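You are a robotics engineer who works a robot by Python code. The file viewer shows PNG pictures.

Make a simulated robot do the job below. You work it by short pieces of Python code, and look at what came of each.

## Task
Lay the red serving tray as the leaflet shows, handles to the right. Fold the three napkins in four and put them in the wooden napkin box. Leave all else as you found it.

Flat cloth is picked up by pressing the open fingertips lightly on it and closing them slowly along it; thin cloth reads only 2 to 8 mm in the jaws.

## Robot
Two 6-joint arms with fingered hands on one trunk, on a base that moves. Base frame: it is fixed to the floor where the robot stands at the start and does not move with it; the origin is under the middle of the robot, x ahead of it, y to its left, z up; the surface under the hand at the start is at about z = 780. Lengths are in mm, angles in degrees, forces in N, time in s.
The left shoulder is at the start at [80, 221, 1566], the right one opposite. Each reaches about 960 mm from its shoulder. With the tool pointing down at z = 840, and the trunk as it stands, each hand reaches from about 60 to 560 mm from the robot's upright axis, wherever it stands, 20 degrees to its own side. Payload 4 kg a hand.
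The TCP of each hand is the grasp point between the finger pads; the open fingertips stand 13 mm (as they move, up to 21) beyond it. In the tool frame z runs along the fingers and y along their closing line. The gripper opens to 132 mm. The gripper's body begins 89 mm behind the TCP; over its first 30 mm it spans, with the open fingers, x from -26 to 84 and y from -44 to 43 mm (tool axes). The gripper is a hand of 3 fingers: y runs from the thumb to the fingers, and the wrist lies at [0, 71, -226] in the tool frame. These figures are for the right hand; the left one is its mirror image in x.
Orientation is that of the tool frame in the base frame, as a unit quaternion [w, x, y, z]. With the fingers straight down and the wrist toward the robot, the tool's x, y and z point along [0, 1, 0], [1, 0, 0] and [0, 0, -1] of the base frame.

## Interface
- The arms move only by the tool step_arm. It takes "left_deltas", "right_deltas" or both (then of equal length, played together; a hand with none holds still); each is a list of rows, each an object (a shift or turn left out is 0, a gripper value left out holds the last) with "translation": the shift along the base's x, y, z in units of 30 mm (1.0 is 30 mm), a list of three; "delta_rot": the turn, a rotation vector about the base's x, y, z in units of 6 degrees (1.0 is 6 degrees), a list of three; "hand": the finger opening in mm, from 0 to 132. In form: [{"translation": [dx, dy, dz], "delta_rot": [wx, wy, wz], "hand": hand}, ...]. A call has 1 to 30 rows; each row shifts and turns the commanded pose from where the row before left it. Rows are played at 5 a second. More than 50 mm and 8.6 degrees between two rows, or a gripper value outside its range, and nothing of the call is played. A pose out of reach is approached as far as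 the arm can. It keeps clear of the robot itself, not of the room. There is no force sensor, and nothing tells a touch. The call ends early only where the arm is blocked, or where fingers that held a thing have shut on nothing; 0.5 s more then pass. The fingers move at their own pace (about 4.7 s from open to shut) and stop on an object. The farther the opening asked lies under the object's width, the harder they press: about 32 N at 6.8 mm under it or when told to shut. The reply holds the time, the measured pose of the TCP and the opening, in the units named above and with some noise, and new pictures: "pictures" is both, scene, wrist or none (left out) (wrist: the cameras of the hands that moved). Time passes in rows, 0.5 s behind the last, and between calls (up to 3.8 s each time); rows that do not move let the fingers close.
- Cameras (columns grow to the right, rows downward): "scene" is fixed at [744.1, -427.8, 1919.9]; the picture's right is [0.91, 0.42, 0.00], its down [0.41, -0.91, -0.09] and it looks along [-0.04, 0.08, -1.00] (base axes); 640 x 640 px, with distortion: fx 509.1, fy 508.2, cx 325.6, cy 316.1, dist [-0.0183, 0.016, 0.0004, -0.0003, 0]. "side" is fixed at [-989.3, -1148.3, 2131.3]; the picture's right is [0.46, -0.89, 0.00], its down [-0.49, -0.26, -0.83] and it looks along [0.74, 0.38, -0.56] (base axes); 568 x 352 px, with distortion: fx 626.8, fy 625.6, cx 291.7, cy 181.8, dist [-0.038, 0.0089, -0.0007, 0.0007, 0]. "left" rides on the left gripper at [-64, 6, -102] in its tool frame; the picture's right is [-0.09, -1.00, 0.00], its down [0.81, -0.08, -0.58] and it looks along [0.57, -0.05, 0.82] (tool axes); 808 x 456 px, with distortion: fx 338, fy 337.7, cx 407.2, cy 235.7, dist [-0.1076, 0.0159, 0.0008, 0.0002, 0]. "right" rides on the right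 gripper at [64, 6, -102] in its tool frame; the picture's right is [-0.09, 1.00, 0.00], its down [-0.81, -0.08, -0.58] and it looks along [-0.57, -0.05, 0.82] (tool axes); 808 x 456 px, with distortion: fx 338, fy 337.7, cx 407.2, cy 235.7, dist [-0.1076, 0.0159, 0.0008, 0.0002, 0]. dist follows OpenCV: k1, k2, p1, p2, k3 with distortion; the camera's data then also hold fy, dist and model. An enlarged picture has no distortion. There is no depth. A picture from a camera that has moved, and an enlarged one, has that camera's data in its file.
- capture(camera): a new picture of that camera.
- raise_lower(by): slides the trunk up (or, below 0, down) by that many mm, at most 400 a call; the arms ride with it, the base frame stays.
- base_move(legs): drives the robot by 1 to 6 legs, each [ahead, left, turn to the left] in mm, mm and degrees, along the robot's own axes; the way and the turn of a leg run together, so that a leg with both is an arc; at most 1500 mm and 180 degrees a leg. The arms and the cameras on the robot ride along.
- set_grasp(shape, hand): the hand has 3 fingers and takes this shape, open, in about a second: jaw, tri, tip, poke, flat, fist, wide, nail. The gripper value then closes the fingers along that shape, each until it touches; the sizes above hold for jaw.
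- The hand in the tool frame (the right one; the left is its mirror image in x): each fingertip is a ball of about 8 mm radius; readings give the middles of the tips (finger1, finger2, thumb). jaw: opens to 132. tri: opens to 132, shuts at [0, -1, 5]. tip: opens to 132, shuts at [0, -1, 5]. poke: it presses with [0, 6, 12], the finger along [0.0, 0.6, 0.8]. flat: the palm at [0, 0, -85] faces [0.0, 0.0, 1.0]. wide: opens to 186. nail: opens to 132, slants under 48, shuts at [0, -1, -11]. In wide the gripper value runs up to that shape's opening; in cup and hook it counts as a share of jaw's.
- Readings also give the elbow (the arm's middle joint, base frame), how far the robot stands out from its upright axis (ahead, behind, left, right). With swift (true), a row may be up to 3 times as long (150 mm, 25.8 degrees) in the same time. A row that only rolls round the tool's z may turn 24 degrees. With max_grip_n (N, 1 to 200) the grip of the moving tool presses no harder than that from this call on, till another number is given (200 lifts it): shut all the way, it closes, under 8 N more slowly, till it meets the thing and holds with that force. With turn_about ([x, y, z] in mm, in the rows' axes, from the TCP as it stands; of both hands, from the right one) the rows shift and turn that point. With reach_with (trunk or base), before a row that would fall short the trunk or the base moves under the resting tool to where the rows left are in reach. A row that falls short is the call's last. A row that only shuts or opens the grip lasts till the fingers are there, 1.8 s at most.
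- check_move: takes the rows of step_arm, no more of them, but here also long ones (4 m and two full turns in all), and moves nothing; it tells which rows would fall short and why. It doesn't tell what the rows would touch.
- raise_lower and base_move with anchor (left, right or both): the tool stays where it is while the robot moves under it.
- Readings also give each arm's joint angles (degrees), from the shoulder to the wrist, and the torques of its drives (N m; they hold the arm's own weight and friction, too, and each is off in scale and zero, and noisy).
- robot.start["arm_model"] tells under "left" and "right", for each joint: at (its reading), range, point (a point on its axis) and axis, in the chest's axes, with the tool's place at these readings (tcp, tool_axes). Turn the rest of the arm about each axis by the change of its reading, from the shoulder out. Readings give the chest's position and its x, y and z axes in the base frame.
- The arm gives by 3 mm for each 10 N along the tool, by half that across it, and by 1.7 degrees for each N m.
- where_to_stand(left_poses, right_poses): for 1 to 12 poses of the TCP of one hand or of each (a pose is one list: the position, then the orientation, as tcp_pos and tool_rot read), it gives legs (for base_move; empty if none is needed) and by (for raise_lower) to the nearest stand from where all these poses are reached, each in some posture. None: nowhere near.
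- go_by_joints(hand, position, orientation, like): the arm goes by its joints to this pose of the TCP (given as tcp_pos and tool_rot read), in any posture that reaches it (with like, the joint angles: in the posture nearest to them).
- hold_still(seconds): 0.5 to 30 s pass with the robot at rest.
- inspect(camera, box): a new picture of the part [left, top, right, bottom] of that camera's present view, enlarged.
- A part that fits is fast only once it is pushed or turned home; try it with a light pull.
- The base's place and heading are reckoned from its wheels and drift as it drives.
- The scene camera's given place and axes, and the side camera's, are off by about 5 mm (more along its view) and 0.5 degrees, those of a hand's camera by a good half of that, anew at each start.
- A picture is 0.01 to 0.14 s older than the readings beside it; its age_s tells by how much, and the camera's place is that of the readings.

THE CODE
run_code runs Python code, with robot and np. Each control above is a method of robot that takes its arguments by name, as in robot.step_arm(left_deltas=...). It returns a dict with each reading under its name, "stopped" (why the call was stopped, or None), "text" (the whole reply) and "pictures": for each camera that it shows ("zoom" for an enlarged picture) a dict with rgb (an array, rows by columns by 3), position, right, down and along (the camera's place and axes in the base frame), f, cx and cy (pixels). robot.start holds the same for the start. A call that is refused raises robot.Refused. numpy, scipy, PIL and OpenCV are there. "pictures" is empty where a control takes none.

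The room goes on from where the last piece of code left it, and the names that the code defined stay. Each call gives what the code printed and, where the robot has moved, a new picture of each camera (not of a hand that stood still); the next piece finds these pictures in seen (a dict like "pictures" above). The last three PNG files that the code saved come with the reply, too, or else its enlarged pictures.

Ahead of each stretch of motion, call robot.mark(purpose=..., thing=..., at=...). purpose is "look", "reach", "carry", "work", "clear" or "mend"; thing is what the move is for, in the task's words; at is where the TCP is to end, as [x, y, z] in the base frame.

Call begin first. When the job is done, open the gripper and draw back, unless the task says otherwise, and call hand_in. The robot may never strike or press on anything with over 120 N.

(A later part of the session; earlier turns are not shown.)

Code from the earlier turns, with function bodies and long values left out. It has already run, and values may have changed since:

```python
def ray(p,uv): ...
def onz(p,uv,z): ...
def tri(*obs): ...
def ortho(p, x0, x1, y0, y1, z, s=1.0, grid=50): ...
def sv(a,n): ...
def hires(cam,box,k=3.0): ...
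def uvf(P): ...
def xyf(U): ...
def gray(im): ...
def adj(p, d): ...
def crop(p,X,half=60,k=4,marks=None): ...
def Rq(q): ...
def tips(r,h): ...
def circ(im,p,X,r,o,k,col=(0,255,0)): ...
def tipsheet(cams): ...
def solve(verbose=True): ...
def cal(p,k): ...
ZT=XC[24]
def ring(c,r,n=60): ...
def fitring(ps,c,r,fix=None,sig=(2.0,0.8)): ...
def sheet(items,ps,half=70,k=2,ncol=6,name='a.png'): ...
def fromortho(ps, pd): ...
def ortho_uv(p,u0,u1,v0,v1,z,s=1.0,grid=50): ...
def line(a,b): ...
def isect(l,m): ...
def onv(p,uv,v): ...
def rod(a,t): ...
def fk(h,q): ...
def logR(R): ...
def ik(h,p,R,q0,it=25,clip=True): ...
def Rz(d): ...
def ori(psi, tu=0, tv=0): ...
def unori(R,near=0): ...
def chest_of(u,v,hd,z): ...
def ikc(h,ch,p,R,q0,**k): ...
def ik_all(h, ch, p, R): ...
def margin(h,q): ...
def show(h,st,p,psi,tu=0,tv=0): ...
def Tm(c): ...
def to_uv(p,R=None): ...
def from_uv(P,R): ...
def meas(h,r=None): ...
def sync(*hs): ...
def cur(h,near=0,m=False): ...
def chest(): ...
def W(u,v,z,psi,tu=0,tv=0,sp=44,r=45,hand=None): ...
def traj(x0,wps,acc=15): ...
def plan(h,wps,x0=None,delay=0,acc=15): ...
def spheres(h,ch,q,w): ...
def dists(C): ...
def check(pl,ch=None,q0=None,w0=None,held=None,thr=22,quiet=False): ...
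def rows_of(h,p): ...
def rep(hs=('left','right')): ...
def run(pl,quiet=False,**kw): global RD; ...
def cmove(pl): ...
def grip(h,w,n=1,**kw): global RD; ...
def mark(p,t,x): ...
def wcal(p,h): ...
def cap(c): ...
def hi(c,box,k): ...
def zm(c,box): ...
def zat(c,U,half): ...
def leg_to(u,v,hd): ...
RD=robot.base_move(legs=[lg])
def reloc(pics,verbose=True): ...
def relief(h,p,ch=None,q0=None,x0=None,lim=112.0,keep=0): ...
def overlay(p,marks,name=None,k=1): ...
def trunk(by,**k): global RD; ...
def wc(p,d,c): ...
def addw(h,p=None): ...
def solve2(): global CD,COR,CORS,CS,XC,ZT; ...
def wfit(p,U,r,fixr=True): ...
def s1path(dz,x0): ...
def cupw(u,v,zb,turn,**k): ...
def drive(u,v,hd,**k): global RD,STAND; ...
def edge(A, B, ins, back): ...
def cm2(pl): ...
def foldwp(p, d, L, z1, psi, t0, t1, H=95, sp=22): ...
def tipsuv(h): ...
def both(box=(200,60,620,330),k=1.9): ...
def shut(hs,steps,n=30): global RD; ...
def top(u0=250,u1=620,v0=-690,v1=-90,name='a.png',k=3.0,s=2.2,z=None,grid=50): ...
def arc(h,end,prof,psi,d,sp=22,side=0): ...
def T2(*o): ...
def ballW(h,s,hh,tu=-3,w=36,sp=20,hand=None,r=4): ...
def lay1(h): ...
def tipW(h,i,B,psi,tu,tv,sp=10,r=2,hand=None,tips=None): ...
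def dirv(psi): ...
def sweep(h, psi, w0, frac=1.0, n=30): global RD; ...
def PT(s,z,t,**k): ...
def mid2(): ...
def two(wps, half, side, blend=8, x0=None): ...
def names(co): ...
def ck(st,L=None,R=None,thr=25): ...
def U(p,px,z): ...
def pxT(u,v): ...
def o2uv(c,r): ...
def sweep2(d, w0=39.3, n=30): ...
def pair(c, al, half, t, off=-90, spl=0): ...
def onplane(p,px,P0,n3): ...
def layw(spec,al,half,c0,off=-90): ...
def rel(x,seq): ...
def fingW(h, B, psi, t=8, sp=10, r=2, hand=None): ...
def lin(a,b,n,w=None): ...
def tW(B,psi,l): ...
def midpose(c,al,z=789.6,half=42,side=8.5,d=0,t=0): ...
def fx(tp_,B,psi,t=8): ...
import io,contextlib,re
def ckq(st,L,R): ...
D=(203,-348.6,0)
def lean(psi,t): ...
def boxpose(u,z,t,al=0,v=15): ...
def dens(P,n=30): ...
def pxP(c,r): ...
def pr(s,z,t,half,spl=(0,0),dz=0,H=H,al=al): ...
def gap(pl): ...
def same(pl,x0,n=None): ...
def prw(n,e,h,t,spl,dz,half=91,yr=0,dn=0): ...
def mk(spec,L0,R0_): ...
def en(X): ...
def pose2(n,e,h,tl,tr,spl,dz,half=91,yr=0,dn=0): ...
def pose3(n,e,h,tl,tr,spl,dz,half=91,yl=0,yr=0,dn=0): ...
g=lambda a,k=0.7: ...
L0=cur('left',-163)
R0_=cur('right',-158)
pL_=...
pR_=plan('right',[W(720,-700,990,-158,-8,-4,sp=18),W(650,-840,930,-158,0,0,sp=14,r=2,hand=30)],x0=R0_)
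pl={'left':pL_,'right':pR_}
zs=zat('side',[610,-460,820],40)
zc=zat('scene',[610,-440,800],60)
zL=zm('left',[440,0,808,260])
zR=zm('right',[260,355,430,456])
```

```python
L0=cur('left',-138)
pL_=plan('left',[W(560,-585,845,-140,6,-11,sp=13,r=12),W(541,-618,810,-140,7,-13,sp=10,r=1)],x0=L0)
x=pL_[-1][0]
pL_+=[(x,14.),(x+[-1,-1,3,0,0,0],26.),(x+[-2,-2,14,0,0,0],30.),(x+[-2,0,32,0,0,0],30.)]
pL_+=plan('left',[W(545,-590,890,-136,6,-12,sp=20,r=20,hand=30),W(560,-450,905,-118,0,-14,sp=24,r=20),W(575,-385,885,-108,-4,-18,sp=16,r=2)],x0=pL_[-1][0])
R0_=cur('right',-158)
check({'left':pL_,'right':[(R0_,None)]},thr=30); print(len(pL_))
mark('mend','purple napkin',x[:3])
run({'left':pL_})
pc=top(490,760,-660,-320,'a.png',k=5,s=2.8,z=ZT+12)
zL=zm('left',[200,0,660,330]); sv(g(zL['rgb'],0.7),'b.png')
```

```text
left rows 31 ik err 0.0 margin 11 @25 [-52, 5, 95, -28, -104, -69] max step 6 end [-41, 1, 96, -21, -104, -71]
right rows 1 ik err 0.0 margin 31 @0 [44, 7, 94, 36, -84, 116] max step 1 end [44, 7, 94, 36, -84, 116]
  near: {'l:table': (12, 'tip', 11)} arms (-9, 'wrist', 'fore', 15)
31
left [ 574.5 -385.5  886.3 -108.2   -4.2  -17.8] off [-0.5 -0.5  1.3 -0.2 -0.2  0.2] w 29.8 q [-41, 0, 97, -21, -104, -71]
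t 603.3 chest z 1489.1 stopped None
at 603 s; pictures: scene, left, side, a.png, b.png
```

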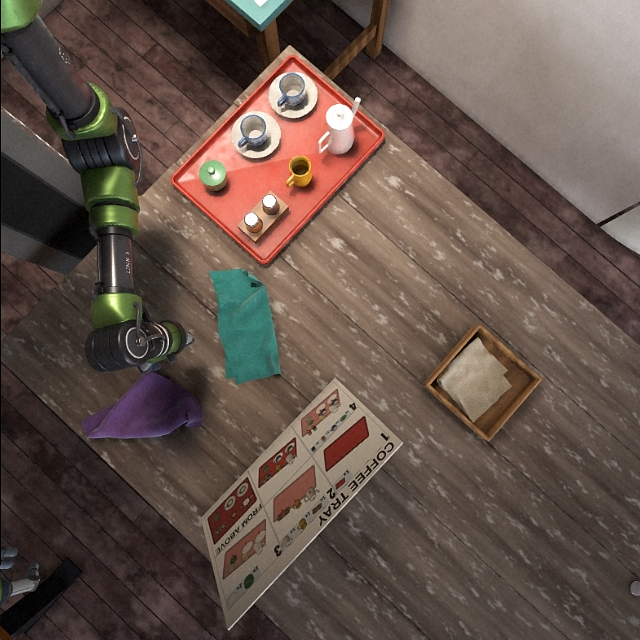

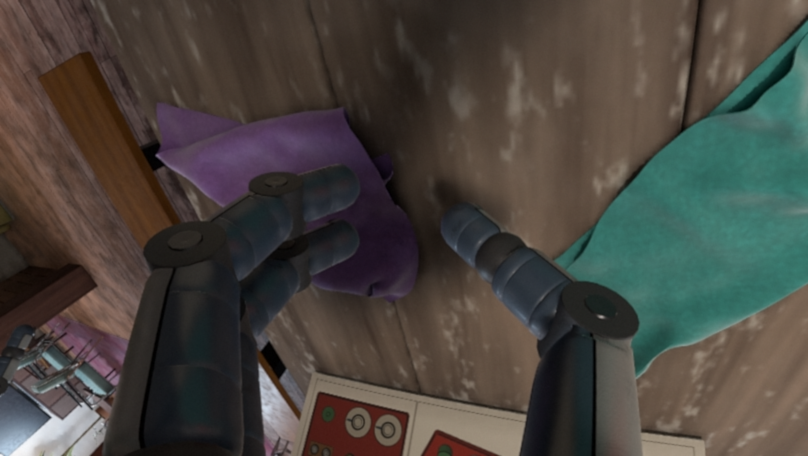

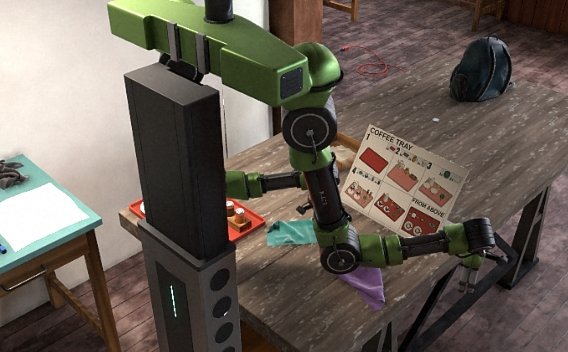

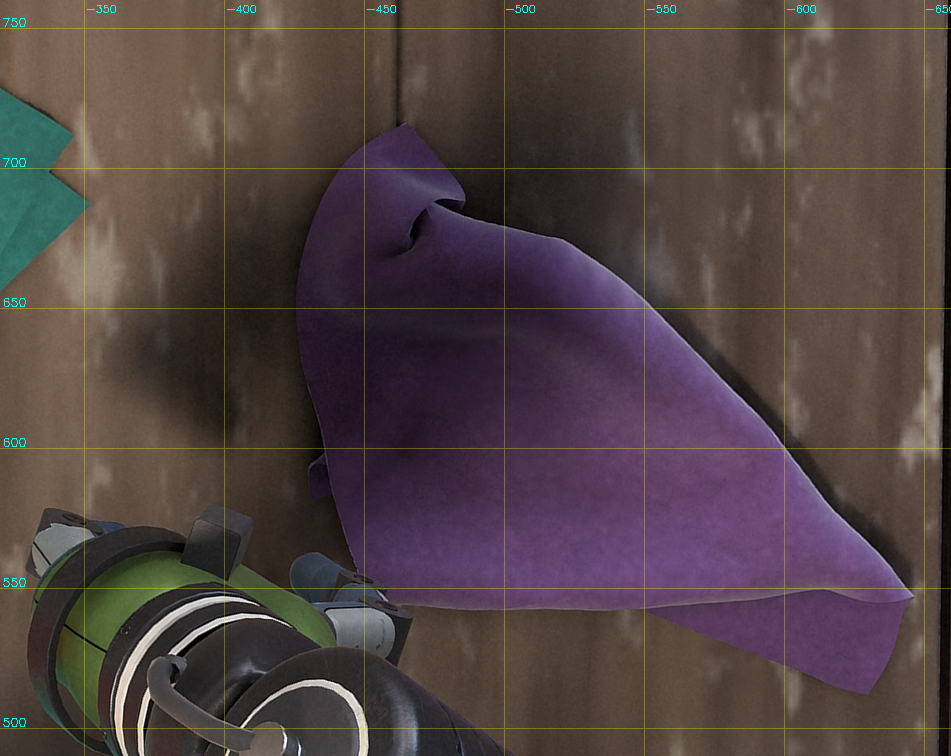

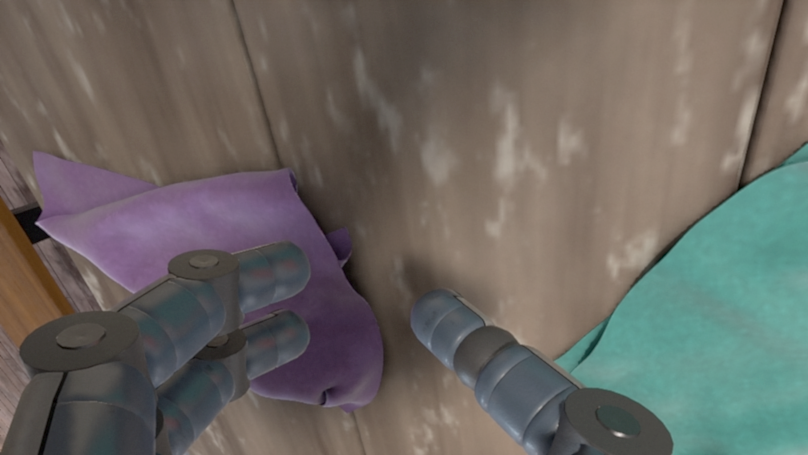

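```python
rep()
zL=zm('left',[320,90,450,320]); sv(g(zL['rgb'],0.55),'a.png')
zL2=zm('left',[325,95,410,190]); sv(g(zL2['rgb'],0.55),'b.png')
zc=zat('scene',[630,-450,800],42); sv(g(zc['rgb'],0.6),'c.png')
```

```text
left [ 574.5 -385.5  886.3 -108.2   -4.2  -17.8] off [-0.5 -0.5  1.3 -0.2 -0.2  0.2] w 29.8 q [-41, 0, 97, -21, -104, -71]
right [ 649.8 -839.9  929.5 -158.1   -0.1    0.3] off [-0.2  0.1 -0.5 -0.1 -0.1  0.3] w 29.8 q [45, 7, 95, 36, -85, 116]
t 603.3 chest z 1489.1 stopped None
at 603 s; pictures: a.png, b.png, c.png
```

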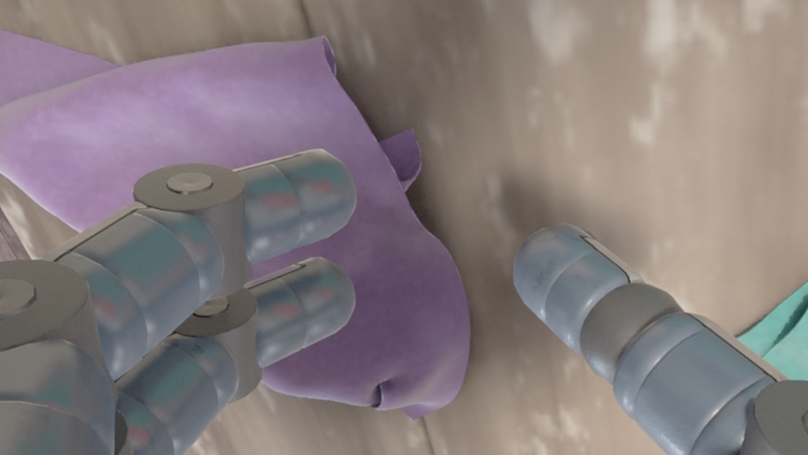

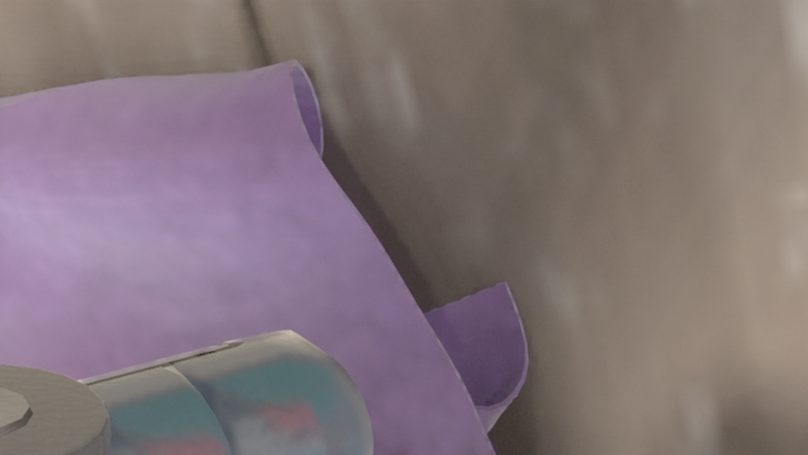

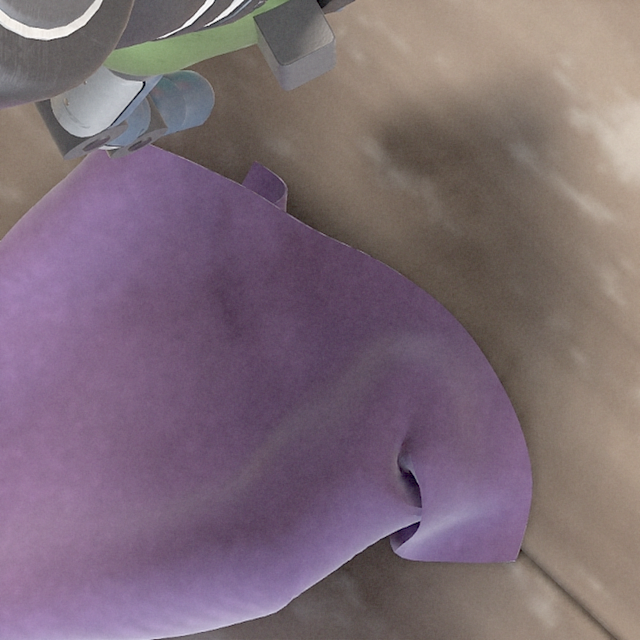

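```python
eC=dens([(152,147),(200,165),(243,185),(287,212),(330,238),(380,260),(420,288),(460,322),(495,370),(520,425),(532,475),(528,525),(517,562)],12)
for p_,pts in ((zL2,[(294,64),(300,115),(322,160),(375,235),(425,315),(478,410)]),(zL,[(425,230),(450,257),(465,295),(471,335),(465,375),(450,402),(417,419)])):
  for a in pts:
    best=sorted(((max(T2((p_,a),(zc,b))[1]),i) for i,b in enumerate(eC)))[0]; print(a,eC[best[1]].round(),T2((p_,a),(zc,eC[best[1]])))
print('Dc',T2((zL2,[505,282]),(zc,[254,163])),'A',T2((zL,[417,419]),(zc,[517,562])),'dent',T2((zL,[379,387]),(zc,[407,455])))
print('fold end',U(zL2,[294,62],792),U(zL2,[294,62],800),'low',U(zL2,[322,150],783))
```

```text
(294, 64) [152. 147.] (array([ 549.8, -454.8,  780.1]), [4.9, 4.9])
(300, 115) [152. 147.] (array([ 553.6, -451.3,  790.7]), [3.3, 3.3])
(322, 160) [152. 147.] (array([ 557. , -447.9,  797.7]), [0.9, 0.9])
(375, 235) [184. 159.] (array([ 566.9, -443.5,  798.5]), [0.2, 0.2])
(425, 315) [222. 175.] (array([ 578.5, -439.5,  798.7]), [0.0, 0.0])
(478, 410) [269. 201.] (array([ 593.4, -436.2,  797.2]), [0.0, 0.0])
(425, 230) [326. 236.] (array([ 612.5, -432.7,  795.4]), [0.1, 0.1])
(450, 257) [526. 531.] (array([ 699.6, -487.7,  661.8]), [0.0, 0.0])
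(465, 295) [529. 462.] (array([ 691.5, -459.1,  716.4]), [0.0, 0.0])
(471, 335) [475. 342.] (array([ 664.1, -428.5,  787.3]), [0.0, 0.0])
(465, 375) [457. 319.] (array([ 660.1, -421. ,  816.4]), [0.0, 0.0])
(450, 402) [420. 288.] (array([ 650.3, -416.3,  841. ]), [0.1, 0.1])
(417, 419) [518. 559.] (array([ 715.5, -466.4,  784.3]), [0.0, 0.0])
Dc (array([ 579.8, -433.9,  783.5]), [0.1, 0.1]) A (array([ 715.9, -467.1,  783.8]), [0.3, 0.3]) dent (array([ 674., -461.,  810.]), [1.4, 1.4])
fold end [ 544.8 -452.   792. ] [ 543.7 -447.3  800. ] low [ 558.2 -457.   783. ]
at 603 s; pictures: none, as the robot has not moved
```

```python
def safe(pl,mn=0,**kw):
    b=io.StringIO()
    with contextlib.redirect_stdout(b): check(pl,**kw)
    t=b.getvalue(); print(t.rstrip())
    m=re.search(r'arms \((-?\d+)',t); errs=[float(x) for x in re.findall(r'ik err ([\d.]+)',t)]
    assert (m is None or int(m.group(1))>=mn) and max(errs)<2, 'not safe'
L0=cur('left',-108); R0_=cur('right',-158)
ps=-195; ln=dirv(ps)*9
def thW(B,sp,r,psi=ps): return tipW('left',2,B,psi,*(dirv(psi)*9),sp=sp,r=r)
pL_=plan('left',[thW([585,-415,825],16,12),thW([585,-422,793],7,4),thW([585,-438,792.5],4,1),thW([585,-438,788.6],3,0.5)],x0=L0)
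pR_=plan('right',[W(560,-740,900,-165,0,0,sp=14,r=20),W(520,-640,860,-172,0,0,sp=12,r=2)],x0=R0_,delay=4)
pl={'left':pL_,'right':pR_}; safe(pl); print(len(pL_),len(pR_))
mark('mend','purple napkin',pL_[-1][0][:3])
run(pl)
print(tipsuv('left').round(1))
zL=zm('left',[330,100,600,300]); sv(g(zL['rgb'],0.6),'a.png')
```

```text
left rows 41 ik err 0.0 margin 12 @0 [-41, 1, 96, -22, -103, -72] max step 3 end [-50, 3, 79, -20, -57, -138]
right rows 25 ik err 0.0 margin 31 @0 [44, 8, 94, 36, -84, 116] max step 2 end [26, -29, 116, 26, -55, 138]
  near: {'l:table': (0, 'tip', 40)} arms (102, 'wrist', 'wrist', 39)
41 25
left [ 566.4 -400.8  851.   194.3   -7.    -4.6] off [ 4.3 30.7 54.7 29.3  1.7 -6.9] w 29.8 q [-48, -2, 93, -28, -75, -114]
right [ 536.  -680.2  876.4 -169.2   -0.1    0.3] off [ 16.  -40.2  16.4   2.8  -0.1   0.3] w 29.8 q [34, -24, 116, 30, -64, 129]
t 608.7 chest z 1489.1 stopped None
[[ 541.1 -395.4  848.6]
 [ 546.7 -418.   849.9]
 [ 589.8 -395.5  843.8]]
at 609 s; pictures: scene, right, left, side, a.png
```

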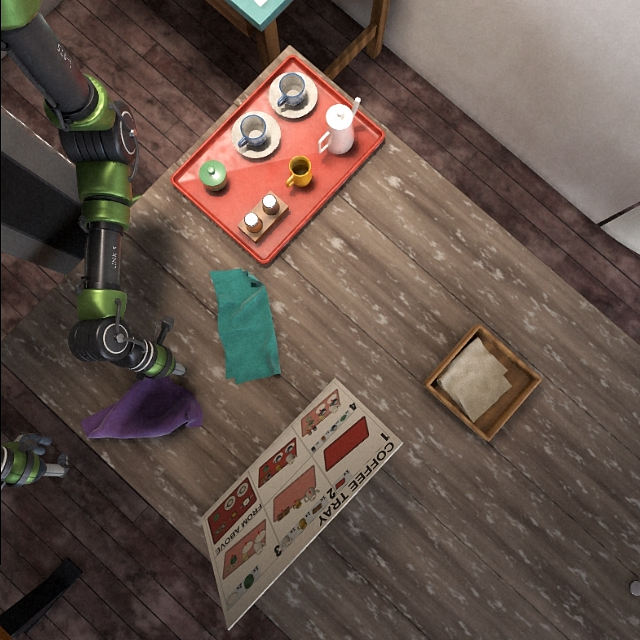

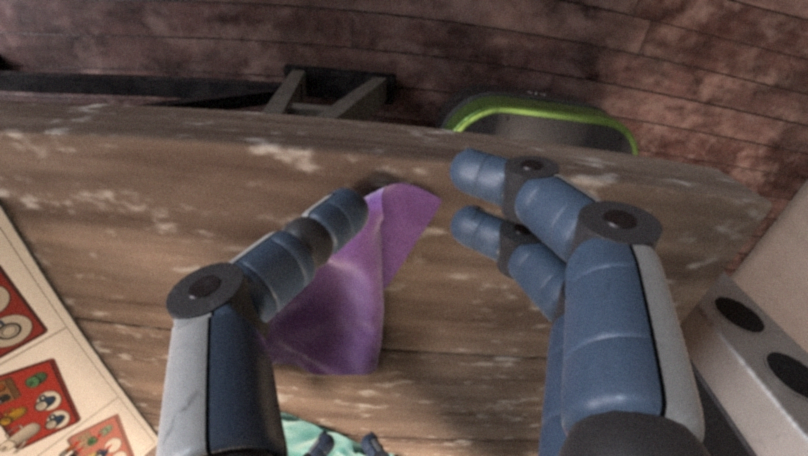

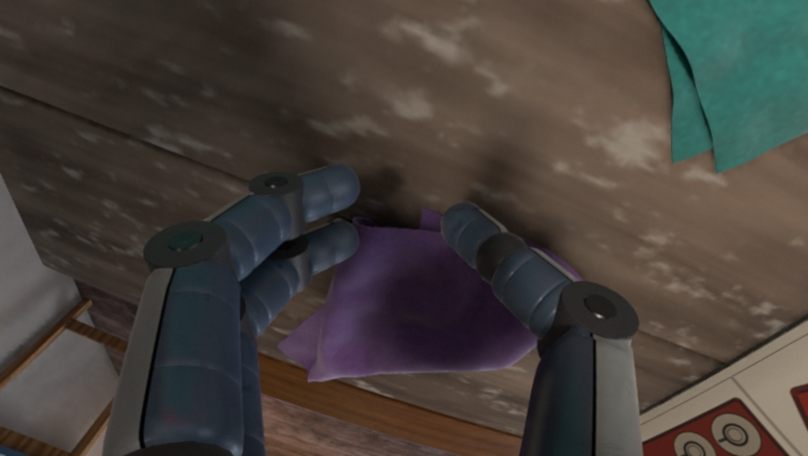

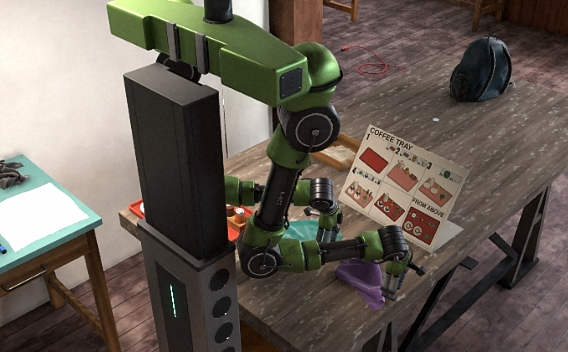

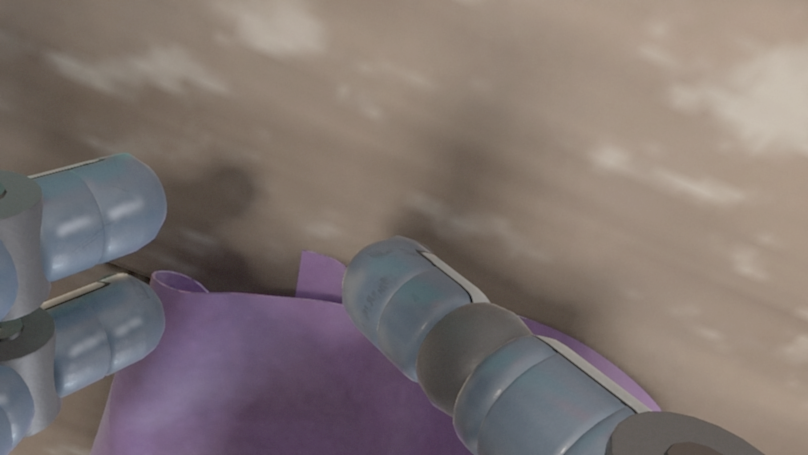

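```python
print(RD['text'][-1500:])
```

```text
clock: 608.7
left_tcp_pos: [428.2, -549.5, 851.0]
left_tool_rot: [-0.065, -0.692, 0.718, 0.033]
left_width: 29.8
left_shape: jaw
left_fingertips: [[-11.6, 22.7, 5.0], [11.7, 22.9, 4.9], [0.4, -24.7, 3.9]]
left_joint angles: [-48.0, -1.7, 0.0, 93.3, -27.9, -74.9, -113.6]
left_joint torques: [0.97, 7.35, -0.55, 7.09, -0.41, -0.01, -0.06]
left_elbow: [240.0, -228.0, 1113.0]
right_tcp_pos: [319.9, -808.9, 876.4]
right_tool_rot: [0.002, -0.671, 0.741, 0.002]
right_width: 29.8
right_shape: jaw
right_fingertips: [[12.1, 23.5, 5.7], [-11.8, 23.4, 5.7], [-0.4, -23.8, 3.7]]
right_joint angles: [34.1, -23.9, 0.0, 115.5, 30.3, -64.2, 128.8]
right_joint torques: [-0.62, 0.72, 0.37, 8.74, 0.25, 0.48, -0.02]
right_elbow: [30.0, -538.0, 1131.0]
right hand out of reach, approached as far as the arm can: row 1 (row 1: the arm would meet the robot's body; short by 6.0 mm and 0.0 degrees)
left joints allow a turn about the tool's z of: [40.0, -70.0]
right joints allow a turn about the tool's z of: [0.0, -70.0]
trunk travel left (down, up): [-742.0, 98.0]
robot x, y, heading: [90.9, -397.4, -16.0]
stands out: [440.0, 290.0, 320.0, 430.0]
chest position: [90.6, -394.8, 1489.1]
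chest axes: [[0.96, -0.2799, -0.001], [0.2799, 0.96, 0.0006], [0.0008, -0.0008, 1.0]]
at 609 s; pictures: none, as the robot has not moved
```

```python
sync()
D2=(118,-395,0)
for nm,L,R in [('pinch',[530,-425,790,-190,0,0],[522,-630,790,-172,0,0]),('hang',[725,-415,1035,-178,0,0],[735,-610,1035,-172,0,0]),('end',[480,-420,804,-178,5,0],[490,-615,804,-172,5,0]),('mid',[600,-420,790,-178,0,0],[610,-615,790,-172,0,0])]:
    print(nm,ckq((*D2,1489),np.array(L,float),np.array(R,float)))
mark('mend','purple napkin',cur('right',-169)[:3])
drive(*D2,anchor='both')
addw('left');addw('right');solve2();sync(); rep(); print(chest()[0])
```

```text
pinch L[-42, -2, 82, -28, -48, -135] m37 R[6, -17, 95, 14, -40, 159] m13 {'l:table': (-4, 'tip', 0), 'r:table': (-4, 'tip', 0)} arms (83, 'wrist', 'wrist', 0)
hang L[-28, 24, 88, -19, -78, -152] m20 R[1, 17, 100, 6, -77, 172] m0 {} arms (59, 'wrist', 'wrist', 0)
end L[-52, -8, 89, -42, -59, -110] m54 R[3, -25, 102, 13, -34, 161] m11 {'l:table': (7, 'tip', 0), 'r:table': (7, 'tip', 0)} arms (59, 'wrist', 'wrist', 0)
mid L[-37, 8, 70, -32, -50, -126] m45 R[2, -4, 84, 10, -41, 165] m6 {'l:table': (-4, 'tip', 0), 'r:table': (-4, 'tip', 0)} arms (59, 'wrist', 'wrist', 0)
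left [ 566.3 -398.3  851.  -165.5   -7.2   -4.6] off [0. 0. 0. 0. 0. 0.] w 29.8 q [-34, 3, 88, -24, -69, -126]
right [ 535.8 -678.1  876.9 -169.2   -0.2    0.1] off [0. 0. 0. 0. 0. 0.] w 29.8 q [16, -15, 109, 20, -59, 148]
t 611.4 chest z 1489.1 stopped None
[ 117.7 -390.5 1489.1] [-6.1, -410.9, -16.7]
left matches 14
right matches 20
[(77, [-0.3, 0.0], np.float64(0.4)), (70, [0.3, -0.2], np.float64(0.4)), (90, [-1.2, 0.1], np.float64(0.7)), (28, [-0.1, -0.7], np.float64(0.5)), (46, [0.6, 0.2], np.float64(0.5)), (11, [1.5, -0.0], np.float64(0.8)), (34, [0.3, 0.0], np.float64(0.2)), (186, [-0.8, 0.3], np.float64(0.5)), (96, [-0.5, -0.0], np.float64(0.4)), (37, [0.3, 0.1], np.float64(0.4)), (138, [-0.2, -0.0], np.float64(0.4)), (82, [0.3, -0.1], np.float64(0.3)), (88, [-0.4, 0.6], np.float64(0.6)), (136, [0.5, -0.3], np.float64(0.5)), (14, [-0.1, -0.0], np.float64(0.2)), (20, [0.0, -0.0], np.float64(0.3))]
scene [-7.04, -6.63, -5.11, 0.38, 0.45, 0.03]
side [-1.24, 1.26, 8.64, -0.01, 0.29, 0.06]
left [2.13, -1.35, -1.42, 0.22, 0.04, -0.12]
right [0.69, 2.25, -1.93, -0.25, -0.23, 0.1]
z 782.1 cor [[0.75, -1.27, 0.2], [-1.07, -1.16, 0.0], [1.18, 4.09, -0.34], [1.59, 4.7, -0.55], [-2.42, 1.74, -0.27]]
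left [ 565.3 -399.6  851.  -165.2   -7.2   -4.6] off [0. 0. 0. 0. 0. 0.] w 29.8 q [-34, 3, 88, -24, -69, -126]
right [ 536.1 -679.5  876.9 -168.9   -0.2    0.1] off [0. 0. 0. 0. 0. 0.] w 29.8 q [16, -15, 109, 20, -59, 148]
t 611.4 chest z 1489.1 stopped None
[ 116.7 -394.  1489.1]
at 611 s; pictures: scene, side, 1083_zoom.png, 1084_zoom.png, 1085_zoom.png
```

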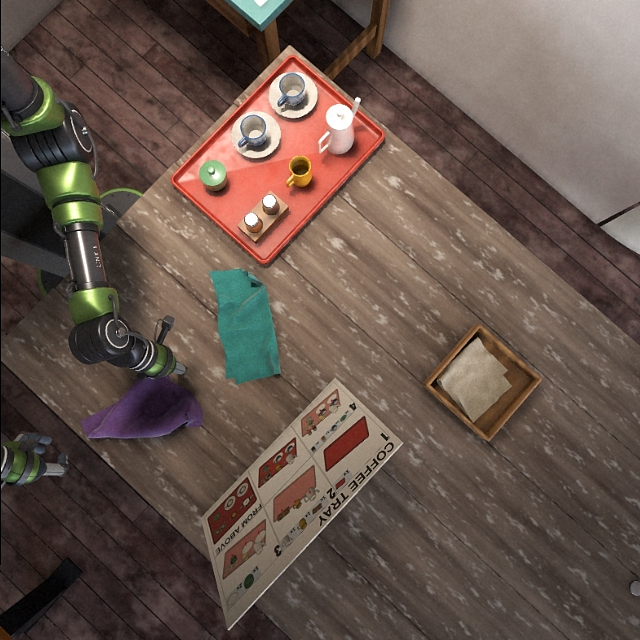

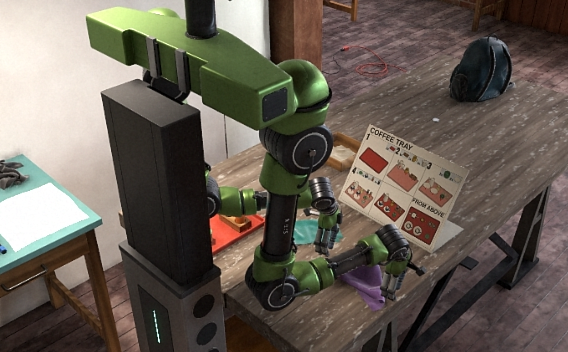

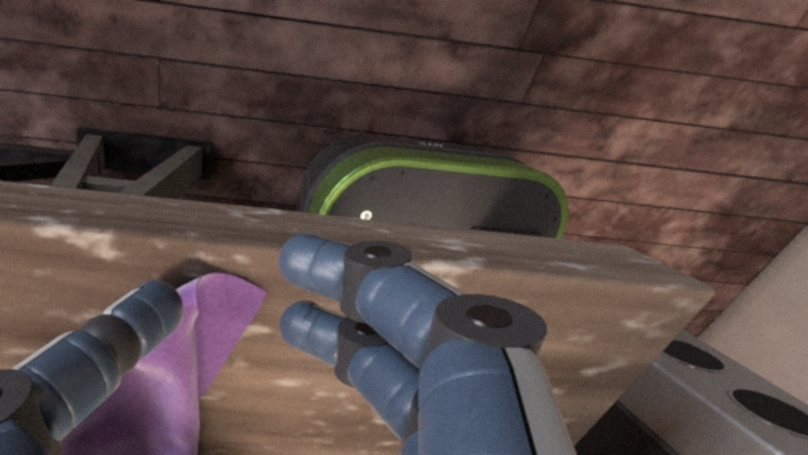

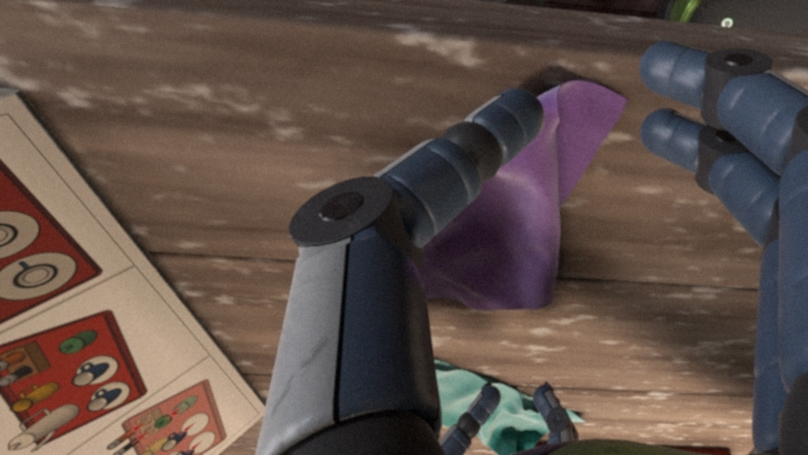

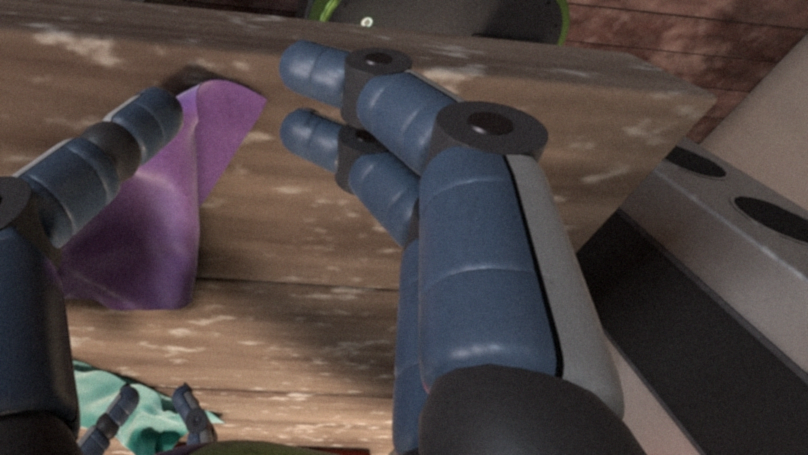

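```python
zL=zm('left',[330,100,600,300]); print('Dc',U(zL,[302,251],783.5))
L0=cur('left',-165); R0_=cur('right',-169)
pL_=plan('left',[thW([585,-415,815],14,10),thW([585,-422,793],7,4),thW([585,-438,792.5],5,1),thW([585,-438,788.6],3,0.5)],x0=L0)
pR_=plan('right',[W(522,-640,850,-170,0,0,sp=8,r=2)],x0=R0_)
pl={'left':pL_,'right':pR_}; safe(pl); print(len(pL_),len(pR_))
mark('mend','purple napkin',pL_[-1][0][:3])
run(pl)
print(tipsuv('left').round(1))
zL=zm('left',[330,100,600,300]); sv(g(zL['rgb'],0.6),'a.png')
zR=zm('right',[300,300,500,456]); sv(g(zR['rgb'],0.8),'b.png')
```

```text
Dc [ 578.3 -433.3  783.5]
left rows 20 ik err 0.0 margin 16 @12 [-34, 5, 80, -12, -56, -156] max step 3 end [-37, 8, 73, -14, -52, -153]
right rows 7 ik err 0.0 margin 16 @6 [9, -18, 107, 15, -51, 156] max step 1 end [9, -18, 107, 15, -51, 156]
  near: {'l:table': (0, 'tip', 19)} arms (102, 'wrist', 'wrist', 18)
20 7
left [ 562.1 -431.9  798.4  164.8   -8.7    2.4] off [ 0.  -0.4  2.1 -0.2 -0.   0.1] w 30.1 q [-37, 7, 74, -14, -53, -153]
right [ 521.7 -640.5  849.8 -169.9   -0.    -0.3] off [-0.3 -0.5 -0.2  0.1 -0.  -0.3] w 29.8 q [8, -18, 107, 15, -51, 156]
t 615.7 chest z 1489.2 stopped None
[[ 542.8 -414.6  797. ]
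 [ 536.5 -437.   797.2]
 [ 585.  -438.5  790.7]]
at 616 s; pictures: scene, right, left, side, a.png, b.png
```

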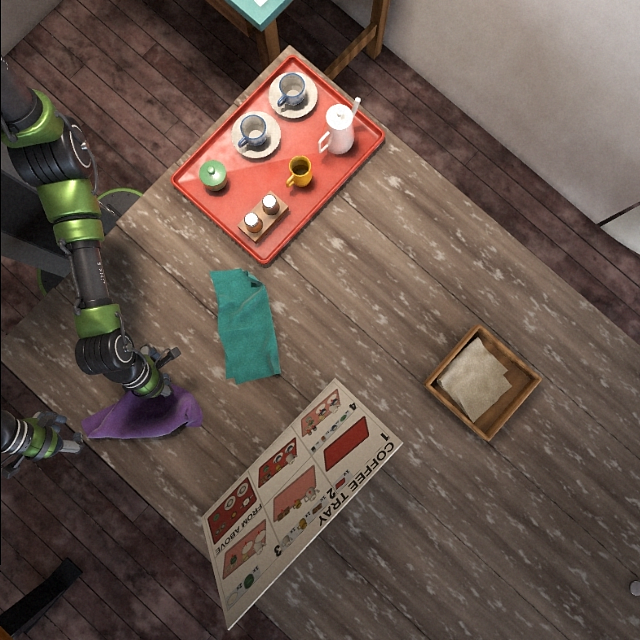

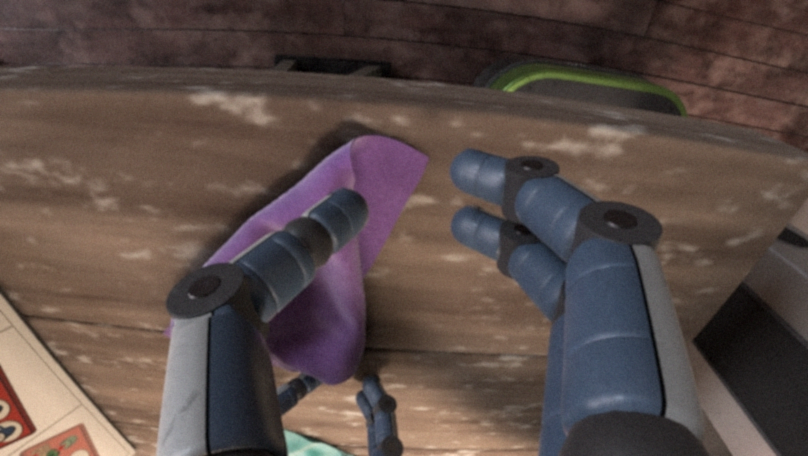

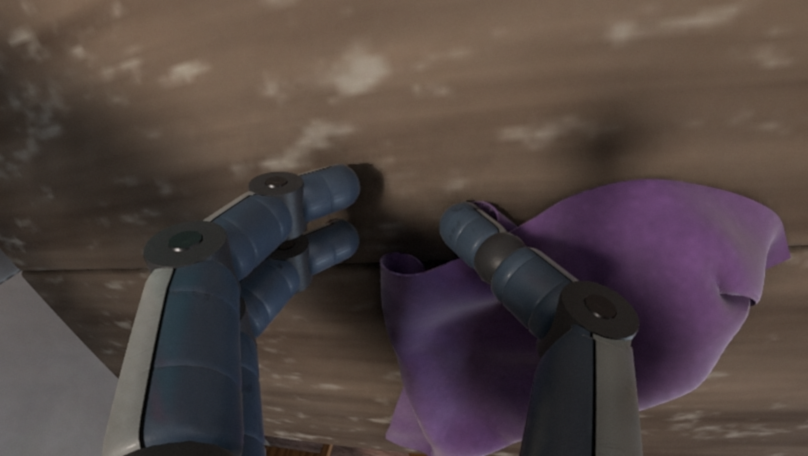

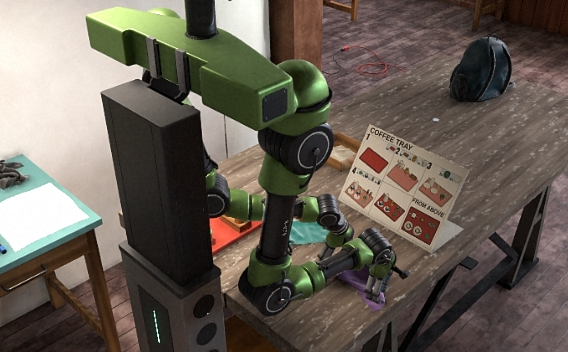

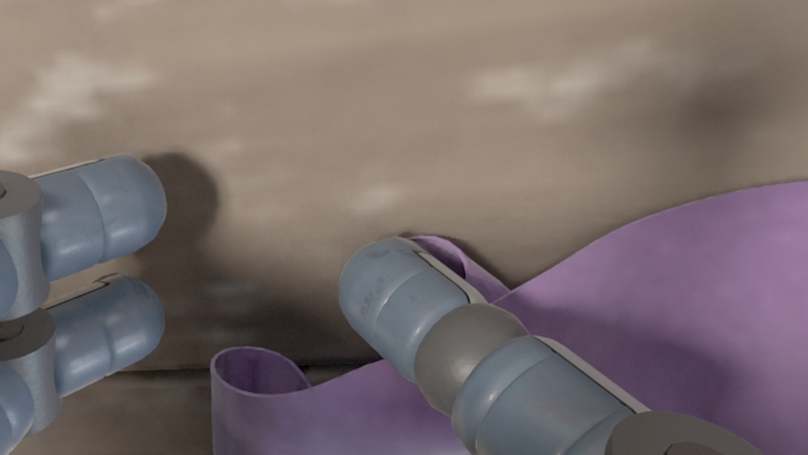

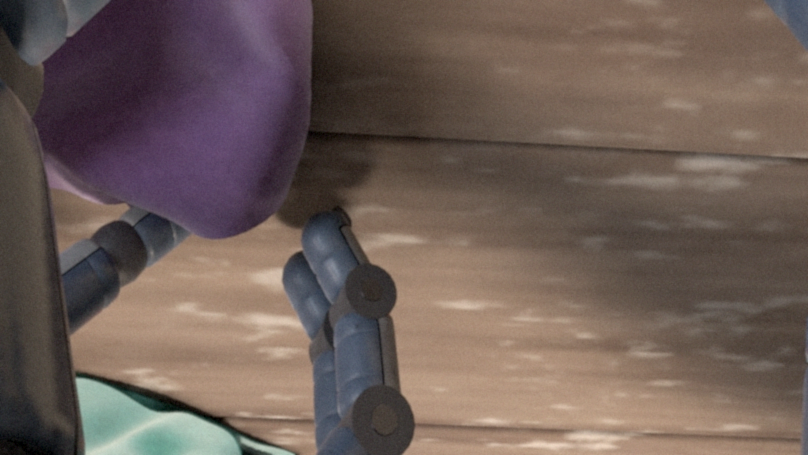

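```python
L0=cur('left',-195)
x1=L0+np.r_[-36,10,0,0,0,0]
mark('mend','purple napkin',x1[:3])
run({'left':lin(L0,x1,7)})
print(tipsuv('left').round(1))
zL=zm('left',[330,100,700,340]); sv(g(zL['rgb'],0.6),'a.png')
pc=top(470,760,-660,-340,'b.png',k=5,s=2.8,z=ZT+6)
```

```text
left [ 526.7 -422.6  798.8  164.8   -8.5    2.2] off [ 0.5 -1.1  2.5 -0.2  0.1 -0.1] w 29.4 q [-39, 2, 81, -15, -54, -151]
t 617.6 chest z 1489.1 stopped None
[[ 507.3 -405.3  797.3]
 [ 501.  -427.7  797.5]
 [ 549.5 -429.2  791.2]]
at 618 s; pictures: scene, left, side, a.png, b.png
```

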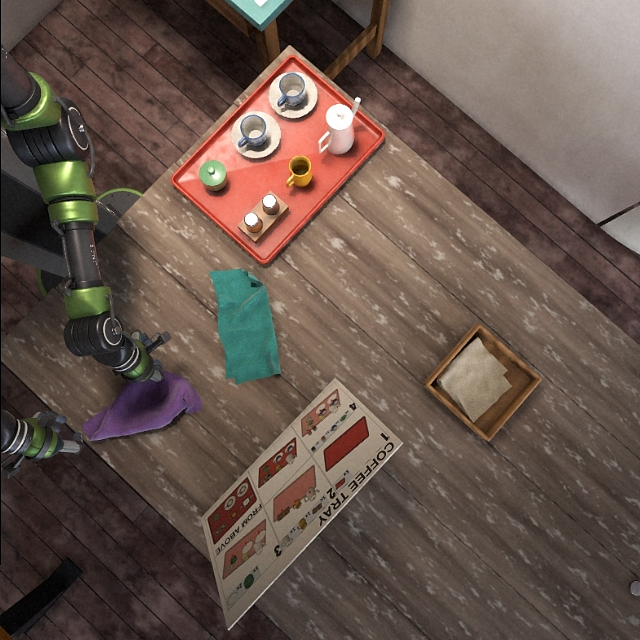

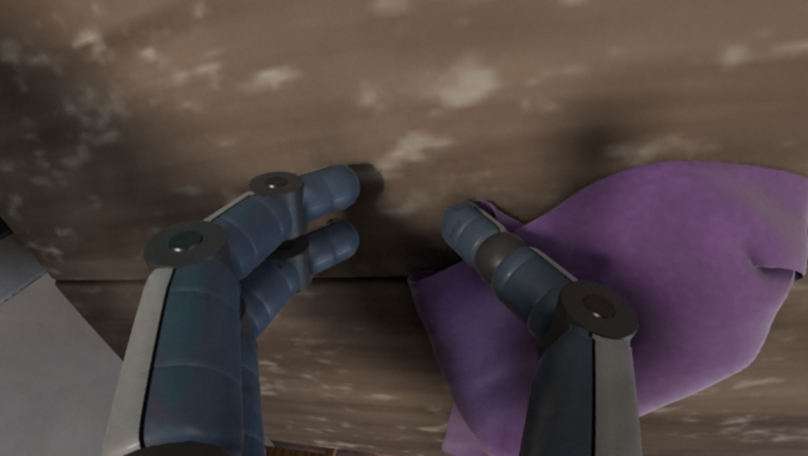

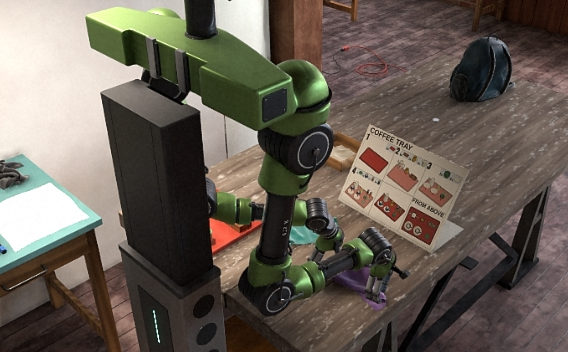

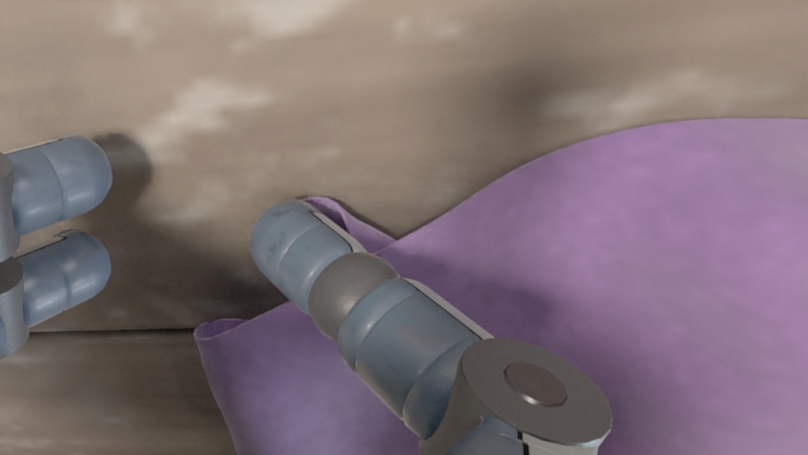

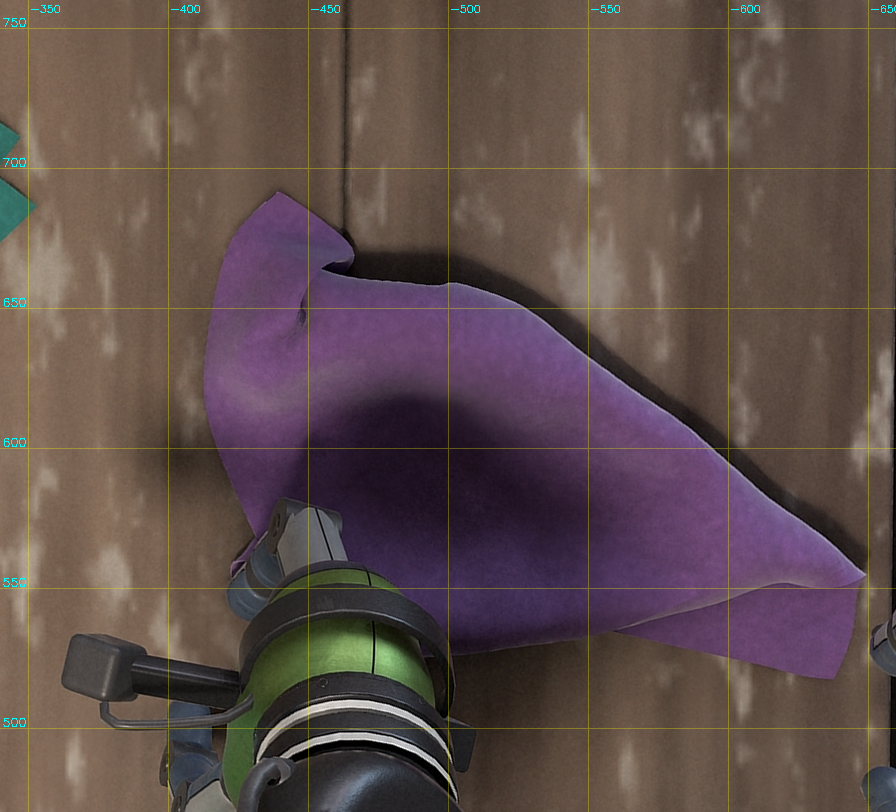

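```python
L0=cur('left',-195); R0_=cur('right',-169)
pR_=plan('right',[W(660,-490,865,-148,4,3,sp=22,r=25),fingW('right',[679,-441,812],-140,sp=14,r=8),fingW('right',[679,-441,788.3],-140,sp=6,r=1)],x0=R0_)
n0=len(pR_); x1=L0+np.r_[-42,8,0,0,0,0]
pL_=[(L0,None)]*(n0+1)+lin(L0,x1,8)
pl={'left':pL_,'right':pR_}; safe(pl,mn=5); cm2(pl)
mark('mend','purple napkin',x1[:3])
run(pl)
print(tipsuv('left').round(1),tipsuv('right').round(1))
zL=zm('left',[330,100,700,340]); sv(g(zL['rgb'],0.6),'a.png')
pc=top(450,740,-660,-340,'b.png',k=5,s=2.8,z=ZT+6)
```

```text
left rows 30 ik err 0.0 margin 21 @0 [-39, 2, 80, -15, -54, -151] max step 1 end [-42, -4, 86, -16, -55, -147]
right rows 21 ik err 0.0 margin 15 @3 [0, -12, 102, 15, -51, 157] max step 3 end [-16, 13, 62, 32, -34, 136]
  near: {'l:table': (0, 'tip', 29), 'r:table': (0, 'tip', 20)} arms (-8, 'wrist', 'fore', 21)
Traceback (most recent call last):
  File "code240", line 5, in <module>
    pl={'left':pL_,'right':pR_}; safe(pl,mn=5); cm2(pl)
                                 ~~~~^^^^^^^^^
  File "code235", line 6, in safe
    assert (m is None or int(m.group(1))>=mn) and max(errs)<2, 'not safe'
           ^^^^^^^^^^^^^^^^^^^^^^^^^^^^^^^^^^^^^^^^^^^^^^^^^^
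AssertionError: not safe
at 618 s; pictures: none, as the robot has not moved
```

```python
for ps_,t in [(-120,10),(-105,10),(-105,18),(-90,12)]:
    w=fingW('right',[679,-441,788.3],ps_,t=t)['x']; print(ps_,t,ckq((*D2,1489),L0,w))
```

```text
-120 10 L[-39, 1, 80, -15, -54, -150] m21 R[-13, 14, 60, 50, -48, 107] m43 {'l:table': (0, 'tip', 0), 'r:table': (0, 'tip', 0)} arms (13, 'wrist', 'fore', 0)
-105 10 L[-39, 1, 80, -15, -54, -150] m21 R[-11, 18, 55, 53, -59, 93] m38 {'l:table': (0, 'tip', 0), 'r:table': (0, 'tip', 0)} arms (25, 'wrist', 'fore', 0)
-105 18 L[-39, 1, 80, -15, -54, -150] m21 R[-8, 17, 54, 63, -61, 84] m37 {'l:table': (0, 'tip', 0), 'r:table': (0, 'tip', 0)} arms (43, 'wrist', 'fore', 0)
-90 12 L[-39, 1, 80, -15, -54, -150] m21 R[-9, 23, 47, 56, -71, 79] m30 {'l:table': (0, 'tip', 0), 'r:table': (0, 'tip', 0)} arms (35, 'wrist', 'fore', 0)
at 618 s; pictures: none, as the robot has not moved
```

```python
def fW(B,psi,sp,r): return fingW('right',B,psi,t=15,sp=sp,r=r)
pR_=plan('right',[W(640,-520,865,-128,4,8,sp=24,r=25),fW([676,-439,815],-108,16,8),fW([676,-439,788.3],-108,6,1)],x0=R0_)
n0=len(pR_); pL_=[(L0,None)]*(n0+1)+lin(L0,x1,8)
pl={'left':pL_,'right':pR_}; safe(pl,mn=5)
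mark('mend','purple napkin',x1[:3])
run(pl)
print(tipsuv('left').round(1),tipsuv('right').round(1))
zL=zm('left',[330,100,700,340]); sv(g(zL['rgb'],0.6),'a.png')
pc=top(450,740,-660,-340,'b.png',k=5,s=2.8,z=ZT+6)
```

```text
left rows 32 ik err 0.0 margin 21 @0 [-39, 2, 80, -15, -54, -151] max step 1 end [-42, -4, 86, -16, -55, -147]
right rows 23 ik err 0.0 margin 17 @0 [8, -17, 106, 16, -52, 155] max step 4 end [-9, 17, 55, 60, -58, 90]
  near: {'l:table': (0, 'tip', 31), 'r:table': (0, 'tip', 22)} arms (31, 'wrist', 'fore', 23)
left [ 484.1 -413.9  798.4  164.8   -8.5    2.3] off [-0.1 -0.4  2.1 -0.2  0.2 -0. ] w 30.4 q [-42, -4, 87, -17, -56, -147]
right [ 682.6 -418.1  799.9 -108.1    4.7   14.2] off [ 0.2  0.7  0.  -0.1  0.  -0.1] w 31.0 q [-10, 16, 57, 59, -58, 91]
t 624.9 chest z 1489.1 stopped None
[[ 464.7 -396.6  796.9]
 [ 458.4 -419.   797. ]
 [ 506.9 -420.5  790.8]] [[ 687.  -441.9  788.8]
 [ 664.6 -434.4  788.8]
 [ 689.7 -395.2  802.5]]
at 625 s; pictures: scene, right, left, side, a.png, b.png
```

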